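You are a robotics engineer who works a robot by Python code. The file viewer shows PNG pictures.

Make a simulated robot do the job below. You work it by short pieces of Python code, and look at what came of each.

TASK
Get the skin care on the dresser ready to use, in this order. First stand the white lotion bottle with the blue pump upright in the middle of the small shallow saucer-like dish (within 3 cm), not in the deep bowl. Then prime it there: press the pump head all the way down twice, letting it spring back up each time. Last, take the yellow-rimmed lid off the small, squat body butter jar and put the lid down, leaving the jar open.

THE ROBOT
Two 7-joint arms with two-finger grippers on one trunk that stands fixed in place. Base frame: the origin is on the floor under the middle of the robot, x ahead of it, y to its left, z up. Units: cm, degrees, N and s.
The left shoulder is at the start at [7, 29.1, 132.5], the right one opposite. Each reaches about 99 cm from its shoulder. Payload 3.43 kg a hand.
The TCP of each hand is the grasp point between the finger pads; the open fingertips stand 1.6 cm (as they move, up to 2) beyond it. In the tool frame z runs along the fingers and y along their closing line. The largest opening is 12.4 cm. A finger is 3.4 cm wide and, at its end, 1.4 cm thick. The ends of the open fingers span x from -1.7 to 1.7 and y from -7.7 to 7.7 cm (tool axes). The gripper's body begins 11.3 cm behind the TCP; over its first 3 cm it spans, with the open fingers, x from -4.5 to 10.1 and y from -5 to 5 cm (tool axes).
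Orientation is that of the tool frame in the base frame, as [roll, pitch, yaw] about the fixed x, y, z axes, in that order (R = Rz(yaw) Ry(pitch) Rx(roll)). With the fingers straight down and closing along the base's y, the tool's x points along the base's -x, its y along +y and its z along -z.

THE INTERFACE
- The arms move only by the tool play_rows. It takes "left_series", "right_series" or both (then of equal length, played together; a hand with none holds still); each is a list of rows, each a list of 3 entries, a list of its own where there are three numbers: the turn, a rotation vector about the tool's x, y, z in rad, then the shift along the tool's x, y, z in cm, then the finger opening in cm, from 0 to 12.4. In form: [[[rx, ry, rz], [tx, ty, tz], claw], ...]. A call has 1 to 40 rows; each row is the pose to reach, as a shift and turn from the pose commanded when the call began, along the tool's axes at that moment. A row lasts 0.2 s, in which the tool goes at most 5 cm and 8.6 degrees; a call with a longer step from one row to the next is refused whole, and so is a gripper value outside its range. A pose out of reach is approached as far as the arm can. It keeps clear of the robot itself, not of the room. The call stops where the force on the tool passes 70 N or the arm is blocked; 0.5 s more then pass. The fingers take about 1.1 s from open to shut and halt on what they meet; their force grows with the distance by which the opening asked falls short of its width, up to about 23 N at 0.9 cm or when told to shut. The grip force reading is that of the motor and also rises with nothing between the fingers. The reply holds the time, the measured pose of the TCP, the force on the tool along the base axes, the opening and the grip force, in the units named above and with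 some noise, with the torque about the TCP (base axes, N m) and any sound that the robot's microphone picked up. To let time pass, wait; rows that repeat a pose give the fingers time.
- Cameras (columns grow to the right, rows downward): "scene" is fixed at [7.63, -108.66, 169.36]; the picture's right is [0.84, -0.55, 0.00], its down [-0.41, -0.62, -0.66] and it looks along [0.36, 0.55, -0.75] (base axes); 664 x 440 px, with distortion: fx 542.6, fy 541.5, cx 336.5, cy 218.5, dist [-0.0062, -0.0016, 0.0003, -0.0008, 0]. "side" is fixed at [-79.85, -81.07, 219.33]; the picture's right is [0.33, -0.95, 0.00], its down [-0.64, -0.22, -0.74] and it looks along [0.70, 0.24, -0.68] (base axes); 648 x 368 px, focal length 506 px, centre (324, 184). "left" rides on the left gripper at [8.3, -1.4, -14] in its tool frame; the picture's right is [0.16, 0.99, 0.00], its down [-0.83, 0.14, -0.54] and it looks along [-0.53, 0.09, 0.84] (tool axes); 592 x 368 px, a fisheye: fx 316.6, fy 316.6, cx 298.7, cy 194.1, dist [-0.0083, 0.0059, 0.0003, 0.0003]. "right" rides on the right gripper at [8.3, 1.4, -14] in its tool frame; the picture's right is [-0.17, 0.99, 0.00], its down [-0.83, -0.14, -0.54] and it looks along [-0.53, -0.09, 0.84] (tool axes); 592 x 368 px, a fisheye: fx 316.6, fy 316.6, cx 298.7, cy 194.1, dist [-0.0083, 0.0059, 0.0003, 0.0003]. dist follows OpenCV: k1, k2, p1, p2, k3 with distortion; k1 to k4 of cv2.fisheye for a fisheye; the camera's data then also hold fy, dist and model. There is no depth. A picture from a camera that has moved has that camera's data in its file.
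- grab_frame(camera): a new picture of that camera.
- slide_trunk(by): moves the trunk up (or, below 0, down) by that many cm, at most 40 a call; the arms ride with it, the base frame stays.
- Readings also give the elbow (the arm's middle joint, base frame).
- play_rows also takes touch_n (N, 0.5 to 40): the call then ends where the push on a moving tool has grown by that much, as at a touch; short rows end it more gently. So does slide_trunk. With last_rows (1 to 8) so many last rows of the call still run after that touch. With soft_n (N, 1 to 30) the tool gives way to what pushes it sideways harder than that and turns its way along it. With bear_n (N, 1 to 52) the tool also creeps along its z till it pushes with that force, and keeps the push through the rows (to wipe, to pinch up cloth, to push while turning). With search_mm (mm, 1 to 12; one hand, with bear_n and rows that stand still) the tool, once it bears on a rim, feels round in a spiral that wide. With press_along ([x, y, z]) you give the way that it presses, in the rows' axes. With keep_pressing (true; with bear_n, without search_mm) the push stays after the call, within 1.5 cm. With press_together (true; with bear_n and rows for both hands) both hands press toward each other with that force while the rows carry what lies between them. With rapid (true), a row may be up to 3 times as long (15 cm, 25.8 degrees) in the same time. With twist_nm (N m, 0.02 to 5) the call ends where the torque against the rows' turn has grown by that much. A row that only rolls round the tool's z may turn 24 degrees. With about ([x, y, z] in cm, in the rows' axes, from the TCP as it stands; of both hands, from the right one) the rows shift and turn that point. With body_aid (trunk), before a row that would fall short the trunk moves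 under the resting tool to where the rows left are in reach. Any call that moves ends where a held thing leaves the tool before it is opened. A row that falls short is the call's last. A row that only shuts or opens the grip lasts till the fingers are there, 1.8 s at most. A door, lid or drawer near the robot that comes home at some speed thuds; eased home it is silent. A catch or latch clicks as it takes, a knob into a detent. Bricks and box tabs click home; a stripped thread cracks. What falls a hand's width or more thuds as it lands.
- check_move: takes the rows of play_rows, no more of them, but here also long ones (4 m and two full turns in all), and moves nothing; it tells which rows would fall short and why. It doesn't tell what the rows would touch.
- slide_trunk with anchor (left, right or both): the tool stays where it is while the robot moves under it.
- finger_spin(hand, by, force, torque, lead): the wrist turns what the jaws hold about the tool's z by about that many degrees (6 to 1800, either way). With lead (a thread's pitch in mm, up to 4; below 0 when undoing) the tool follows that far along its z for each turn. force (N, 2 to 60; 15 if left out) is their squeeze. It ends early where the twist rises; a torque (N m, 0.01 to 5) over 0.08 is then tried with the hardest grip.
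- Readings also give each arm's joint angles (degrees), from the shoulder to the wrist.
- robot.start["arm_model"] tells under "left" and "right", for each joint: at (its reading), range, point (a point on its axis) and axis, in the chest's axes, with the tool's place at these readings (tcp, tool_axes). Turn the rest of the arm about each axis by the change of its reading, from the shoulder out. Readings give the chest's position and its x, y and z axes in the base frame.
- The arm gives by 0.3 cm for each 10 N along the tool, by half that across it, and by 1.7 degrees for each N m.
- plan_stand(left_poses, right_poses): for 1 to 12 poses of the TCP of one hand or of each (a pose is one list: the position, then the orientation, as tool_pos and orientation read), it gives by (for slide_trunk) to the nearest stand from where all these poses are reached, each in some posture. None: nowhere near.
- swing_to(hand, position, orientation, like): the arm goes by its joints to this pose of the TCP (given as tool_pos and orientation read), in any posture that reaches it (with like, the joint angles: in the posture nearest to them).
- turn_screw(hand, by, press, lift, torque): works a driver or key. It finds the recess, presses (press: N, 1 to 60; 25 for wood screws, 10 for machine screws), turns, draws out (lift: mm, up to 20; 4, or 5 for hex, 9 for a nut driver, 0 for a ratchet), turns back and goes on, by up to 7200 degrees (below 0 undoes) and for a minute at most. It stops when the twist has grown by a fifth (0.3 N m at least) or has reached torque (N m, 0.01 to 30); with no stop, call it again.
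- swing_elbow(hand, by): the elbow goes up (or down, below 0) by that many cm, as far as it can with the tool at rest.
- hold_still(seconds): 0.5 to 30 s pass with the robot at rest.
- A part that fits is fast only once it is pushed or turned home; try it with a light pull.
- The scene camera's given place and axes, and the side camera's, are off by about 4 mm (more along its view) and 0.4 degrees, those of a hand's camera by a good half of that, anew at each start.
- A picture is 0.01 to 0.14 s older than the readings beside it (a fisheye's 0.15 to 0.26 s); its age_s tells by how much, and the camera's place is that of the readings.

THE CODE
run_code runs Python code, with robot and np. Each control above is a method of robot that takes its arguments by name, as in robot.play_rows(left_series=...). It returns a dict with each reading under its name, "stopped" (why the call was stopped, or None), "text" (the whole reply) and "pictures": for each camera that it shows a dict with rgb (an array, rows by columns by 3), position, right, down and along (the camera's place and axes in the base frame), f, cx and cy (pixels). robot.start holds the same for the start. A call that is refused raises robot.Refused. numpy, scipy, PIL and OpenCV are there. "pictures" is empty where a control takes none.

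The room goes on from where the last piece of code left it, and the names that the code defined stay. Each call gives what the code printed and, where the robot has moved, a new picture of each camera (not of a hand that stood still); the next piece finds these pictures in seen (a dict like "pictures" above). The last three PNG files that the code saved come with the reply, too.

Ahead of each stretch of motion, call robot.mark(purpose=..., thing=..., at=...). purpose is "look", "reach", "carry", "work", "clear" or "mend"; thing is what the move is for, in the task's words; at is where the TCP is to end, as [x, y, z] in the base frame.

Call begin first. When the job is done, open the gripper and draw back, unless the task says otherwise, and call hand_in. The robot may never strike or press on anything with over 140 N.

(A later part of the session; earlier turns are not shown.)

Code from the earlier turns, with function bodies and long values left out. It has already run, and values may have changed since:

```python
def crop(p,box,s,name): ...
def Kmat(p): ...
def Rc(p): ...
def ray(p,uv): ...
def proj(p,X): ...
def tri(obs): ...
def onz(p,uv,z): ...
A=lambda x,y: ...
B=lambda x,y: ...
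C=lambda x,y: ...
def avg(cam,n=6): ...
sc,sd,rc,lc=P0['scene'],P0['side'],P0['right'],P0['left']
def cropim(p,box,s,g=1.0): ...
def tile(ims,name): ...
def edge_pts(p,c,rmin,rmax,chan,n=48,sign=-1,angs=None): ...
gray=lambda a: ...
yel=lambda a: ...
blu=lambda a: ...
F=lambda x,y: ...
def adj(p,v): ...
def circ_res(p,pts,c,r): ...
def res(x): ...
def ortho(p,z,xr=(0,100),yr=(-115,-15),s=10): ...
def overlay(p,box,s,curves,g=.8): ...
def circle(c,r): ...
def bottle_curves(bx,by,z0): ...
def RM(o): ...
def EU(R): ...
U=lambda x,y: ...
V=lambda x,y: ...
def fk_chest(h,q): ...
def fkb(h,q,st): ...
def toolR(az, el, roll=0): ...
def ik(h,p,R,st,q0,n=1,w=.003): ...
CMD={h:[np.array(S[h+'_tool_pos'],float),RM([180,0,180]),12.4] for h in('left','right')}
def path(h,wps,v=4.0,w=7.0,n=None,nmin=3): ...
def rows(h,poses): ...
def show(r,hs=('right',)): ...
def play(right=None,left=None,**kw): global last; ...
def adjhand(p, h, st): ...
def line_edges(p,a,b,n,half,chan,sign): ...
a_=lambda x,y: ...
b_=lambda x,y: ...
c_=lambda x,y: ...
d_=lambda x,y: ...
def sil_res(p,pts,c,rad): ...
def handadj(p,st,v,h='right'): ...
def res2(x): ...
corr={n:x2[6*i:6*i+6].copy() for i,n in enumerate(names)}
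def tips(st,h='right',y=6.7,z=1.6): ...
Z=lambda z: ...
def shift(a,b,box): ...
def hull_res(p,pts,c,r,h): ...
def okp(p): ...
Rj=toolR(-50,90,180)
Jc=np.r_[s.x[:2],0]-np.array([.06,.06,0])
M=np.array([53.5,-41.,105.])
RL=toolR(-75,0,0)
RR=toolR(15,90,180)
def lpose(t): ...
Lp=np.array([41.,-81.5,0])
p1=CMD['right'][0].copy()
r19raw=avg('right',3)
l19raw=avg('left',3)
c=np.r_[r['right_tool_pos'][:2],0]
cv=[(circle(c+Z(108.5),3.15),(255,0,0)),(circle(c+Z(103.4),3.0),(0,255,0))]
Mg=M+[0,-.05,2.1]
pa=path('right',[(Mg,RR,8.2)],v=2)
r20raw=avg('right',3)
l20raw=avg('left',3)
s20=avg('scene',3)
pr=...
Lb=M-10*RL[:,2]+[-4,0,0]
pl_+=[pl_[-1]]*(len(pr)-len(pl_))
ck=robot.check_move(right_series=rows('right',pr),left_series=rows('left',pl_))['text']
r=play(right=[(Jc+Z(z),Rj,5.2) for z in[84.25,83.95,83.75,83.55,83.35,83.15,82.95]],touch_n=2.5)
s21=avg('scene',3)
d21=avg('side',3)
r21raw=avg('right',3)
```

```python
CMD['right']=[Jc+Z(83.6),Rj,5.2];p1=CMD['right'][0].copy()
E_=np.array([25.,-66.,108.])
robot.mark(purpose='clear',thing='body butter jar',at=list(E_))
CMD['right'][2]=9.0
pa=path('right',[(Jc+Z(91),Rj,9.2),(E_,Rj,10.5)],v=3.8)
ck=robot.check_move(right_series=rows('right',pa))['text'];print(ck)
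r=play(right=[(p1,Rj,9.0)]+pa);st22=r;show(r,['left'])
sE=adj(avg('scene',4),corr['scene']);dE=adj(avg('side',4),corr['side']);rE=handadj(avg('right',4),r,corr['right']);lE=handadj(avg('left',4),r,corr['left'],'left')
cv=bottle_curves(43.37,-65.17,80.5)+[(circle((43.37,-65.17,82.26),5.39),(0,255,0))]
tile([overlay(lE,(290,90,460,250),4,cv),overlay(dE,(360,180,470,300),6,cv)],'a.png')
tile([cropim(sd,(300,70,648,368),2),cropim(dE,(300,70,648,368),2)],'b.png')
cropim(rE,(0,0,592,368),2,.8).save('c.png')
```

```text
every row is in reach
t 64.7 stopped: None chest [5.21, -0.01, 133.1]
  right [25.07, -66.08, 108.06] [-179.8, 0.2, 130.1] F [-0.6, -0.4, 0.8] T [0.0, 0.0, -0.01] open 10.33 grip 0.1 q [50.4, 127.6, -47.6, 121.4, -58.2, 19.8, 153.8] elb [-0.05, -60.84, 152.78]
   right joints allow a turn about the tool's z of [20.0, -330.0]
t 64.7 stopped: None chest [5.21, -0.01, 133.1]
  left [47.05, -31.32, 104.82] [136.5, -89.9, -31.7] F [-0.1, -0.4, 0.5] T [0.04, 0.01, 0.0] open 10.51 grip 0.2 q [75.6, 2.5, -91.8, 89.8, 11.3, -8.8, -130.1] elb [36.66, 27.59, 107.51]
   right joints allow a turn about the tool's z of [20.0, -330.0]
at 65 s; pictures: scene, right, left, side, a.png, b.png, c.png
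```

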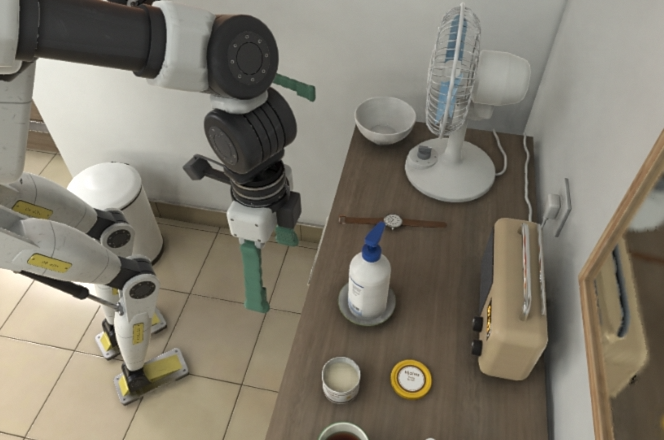

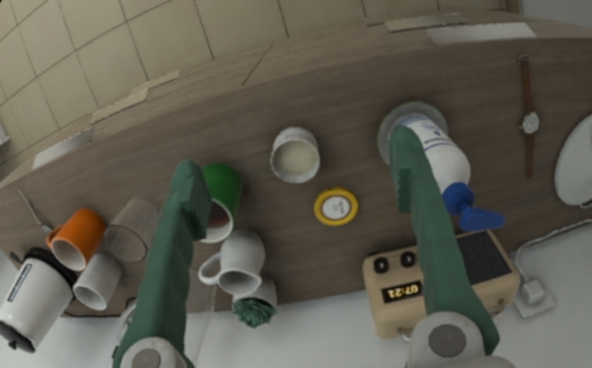

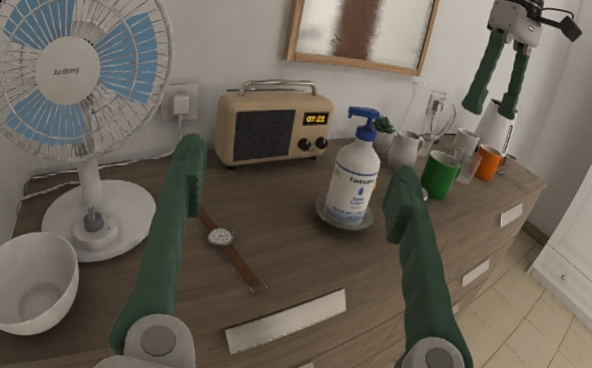

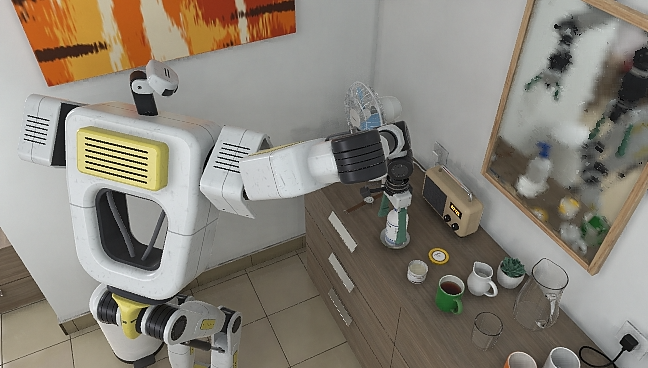

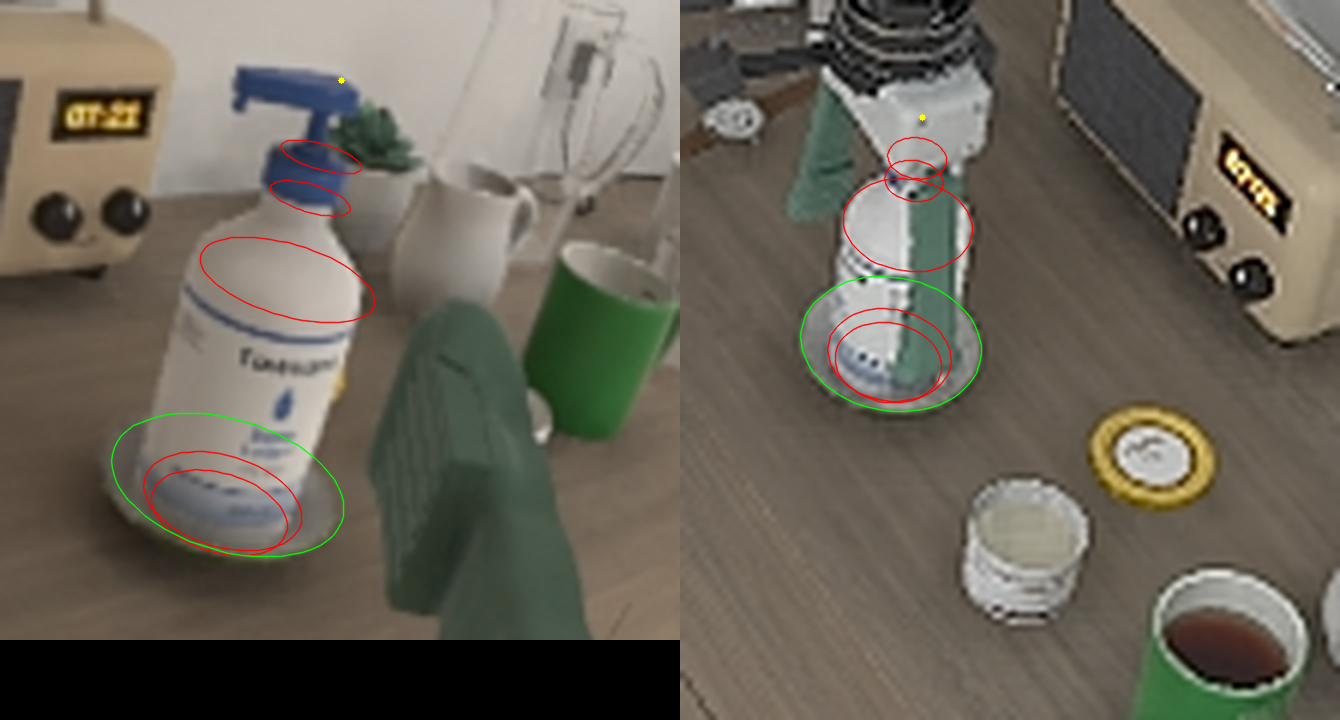

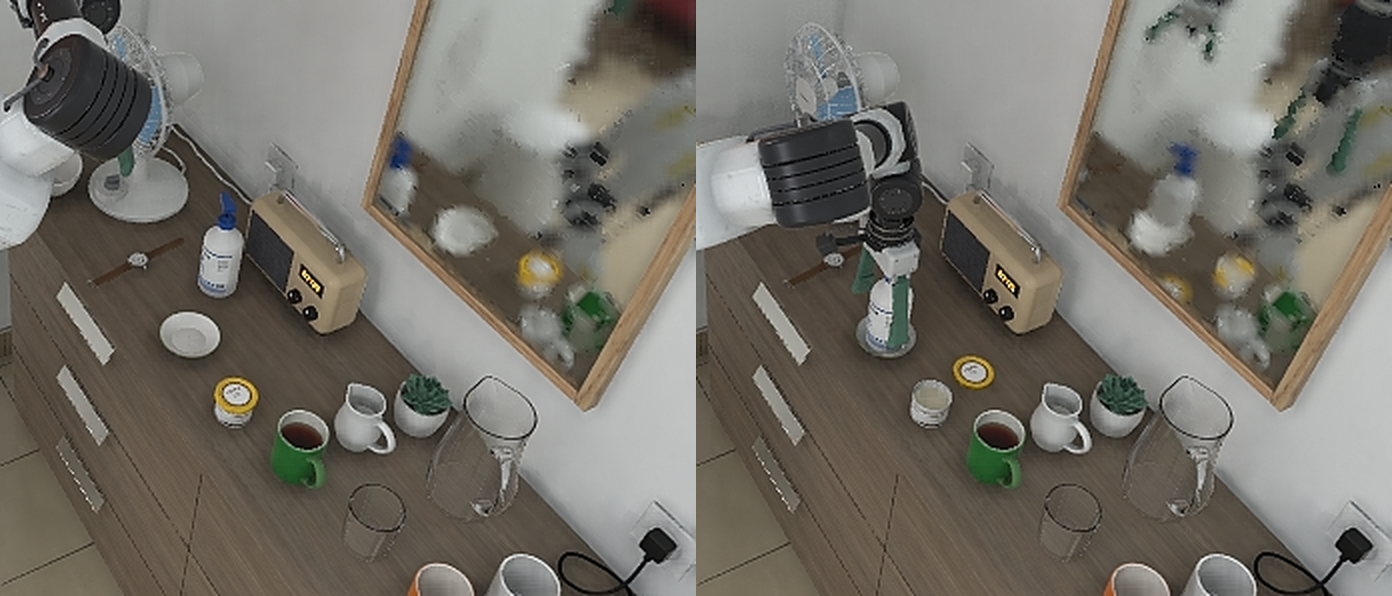

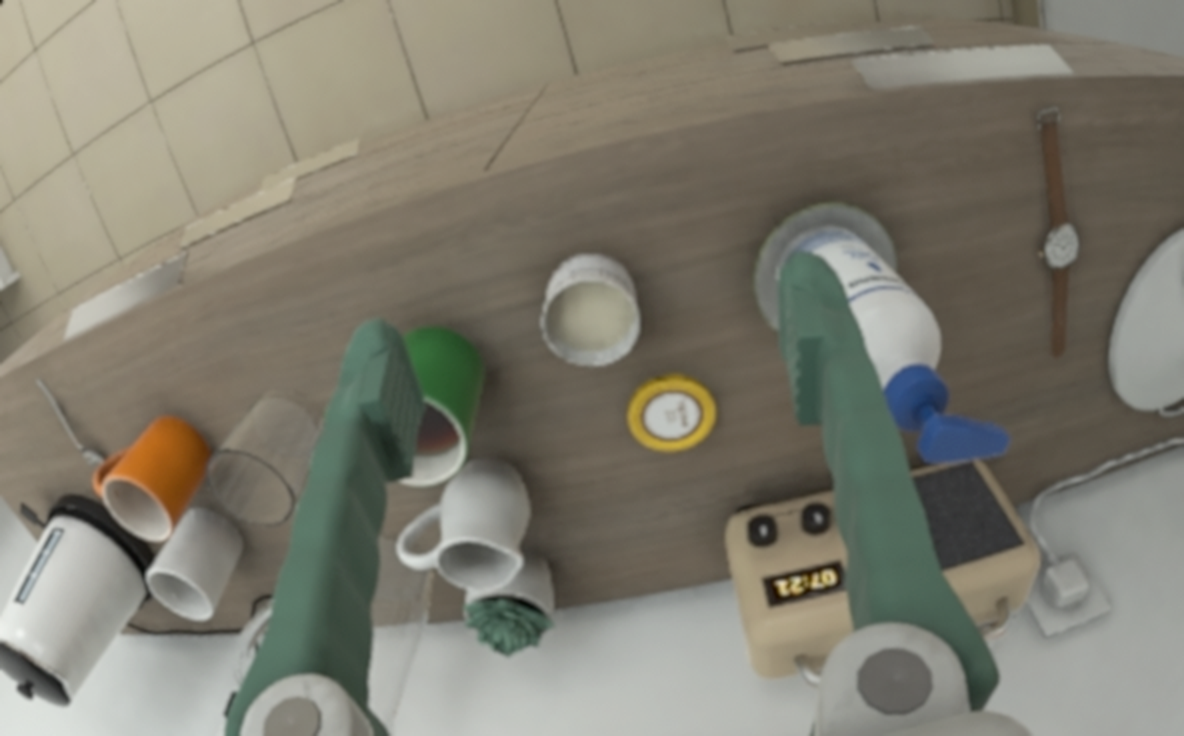

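Request:
hand_in()

```text
Handed in.
```

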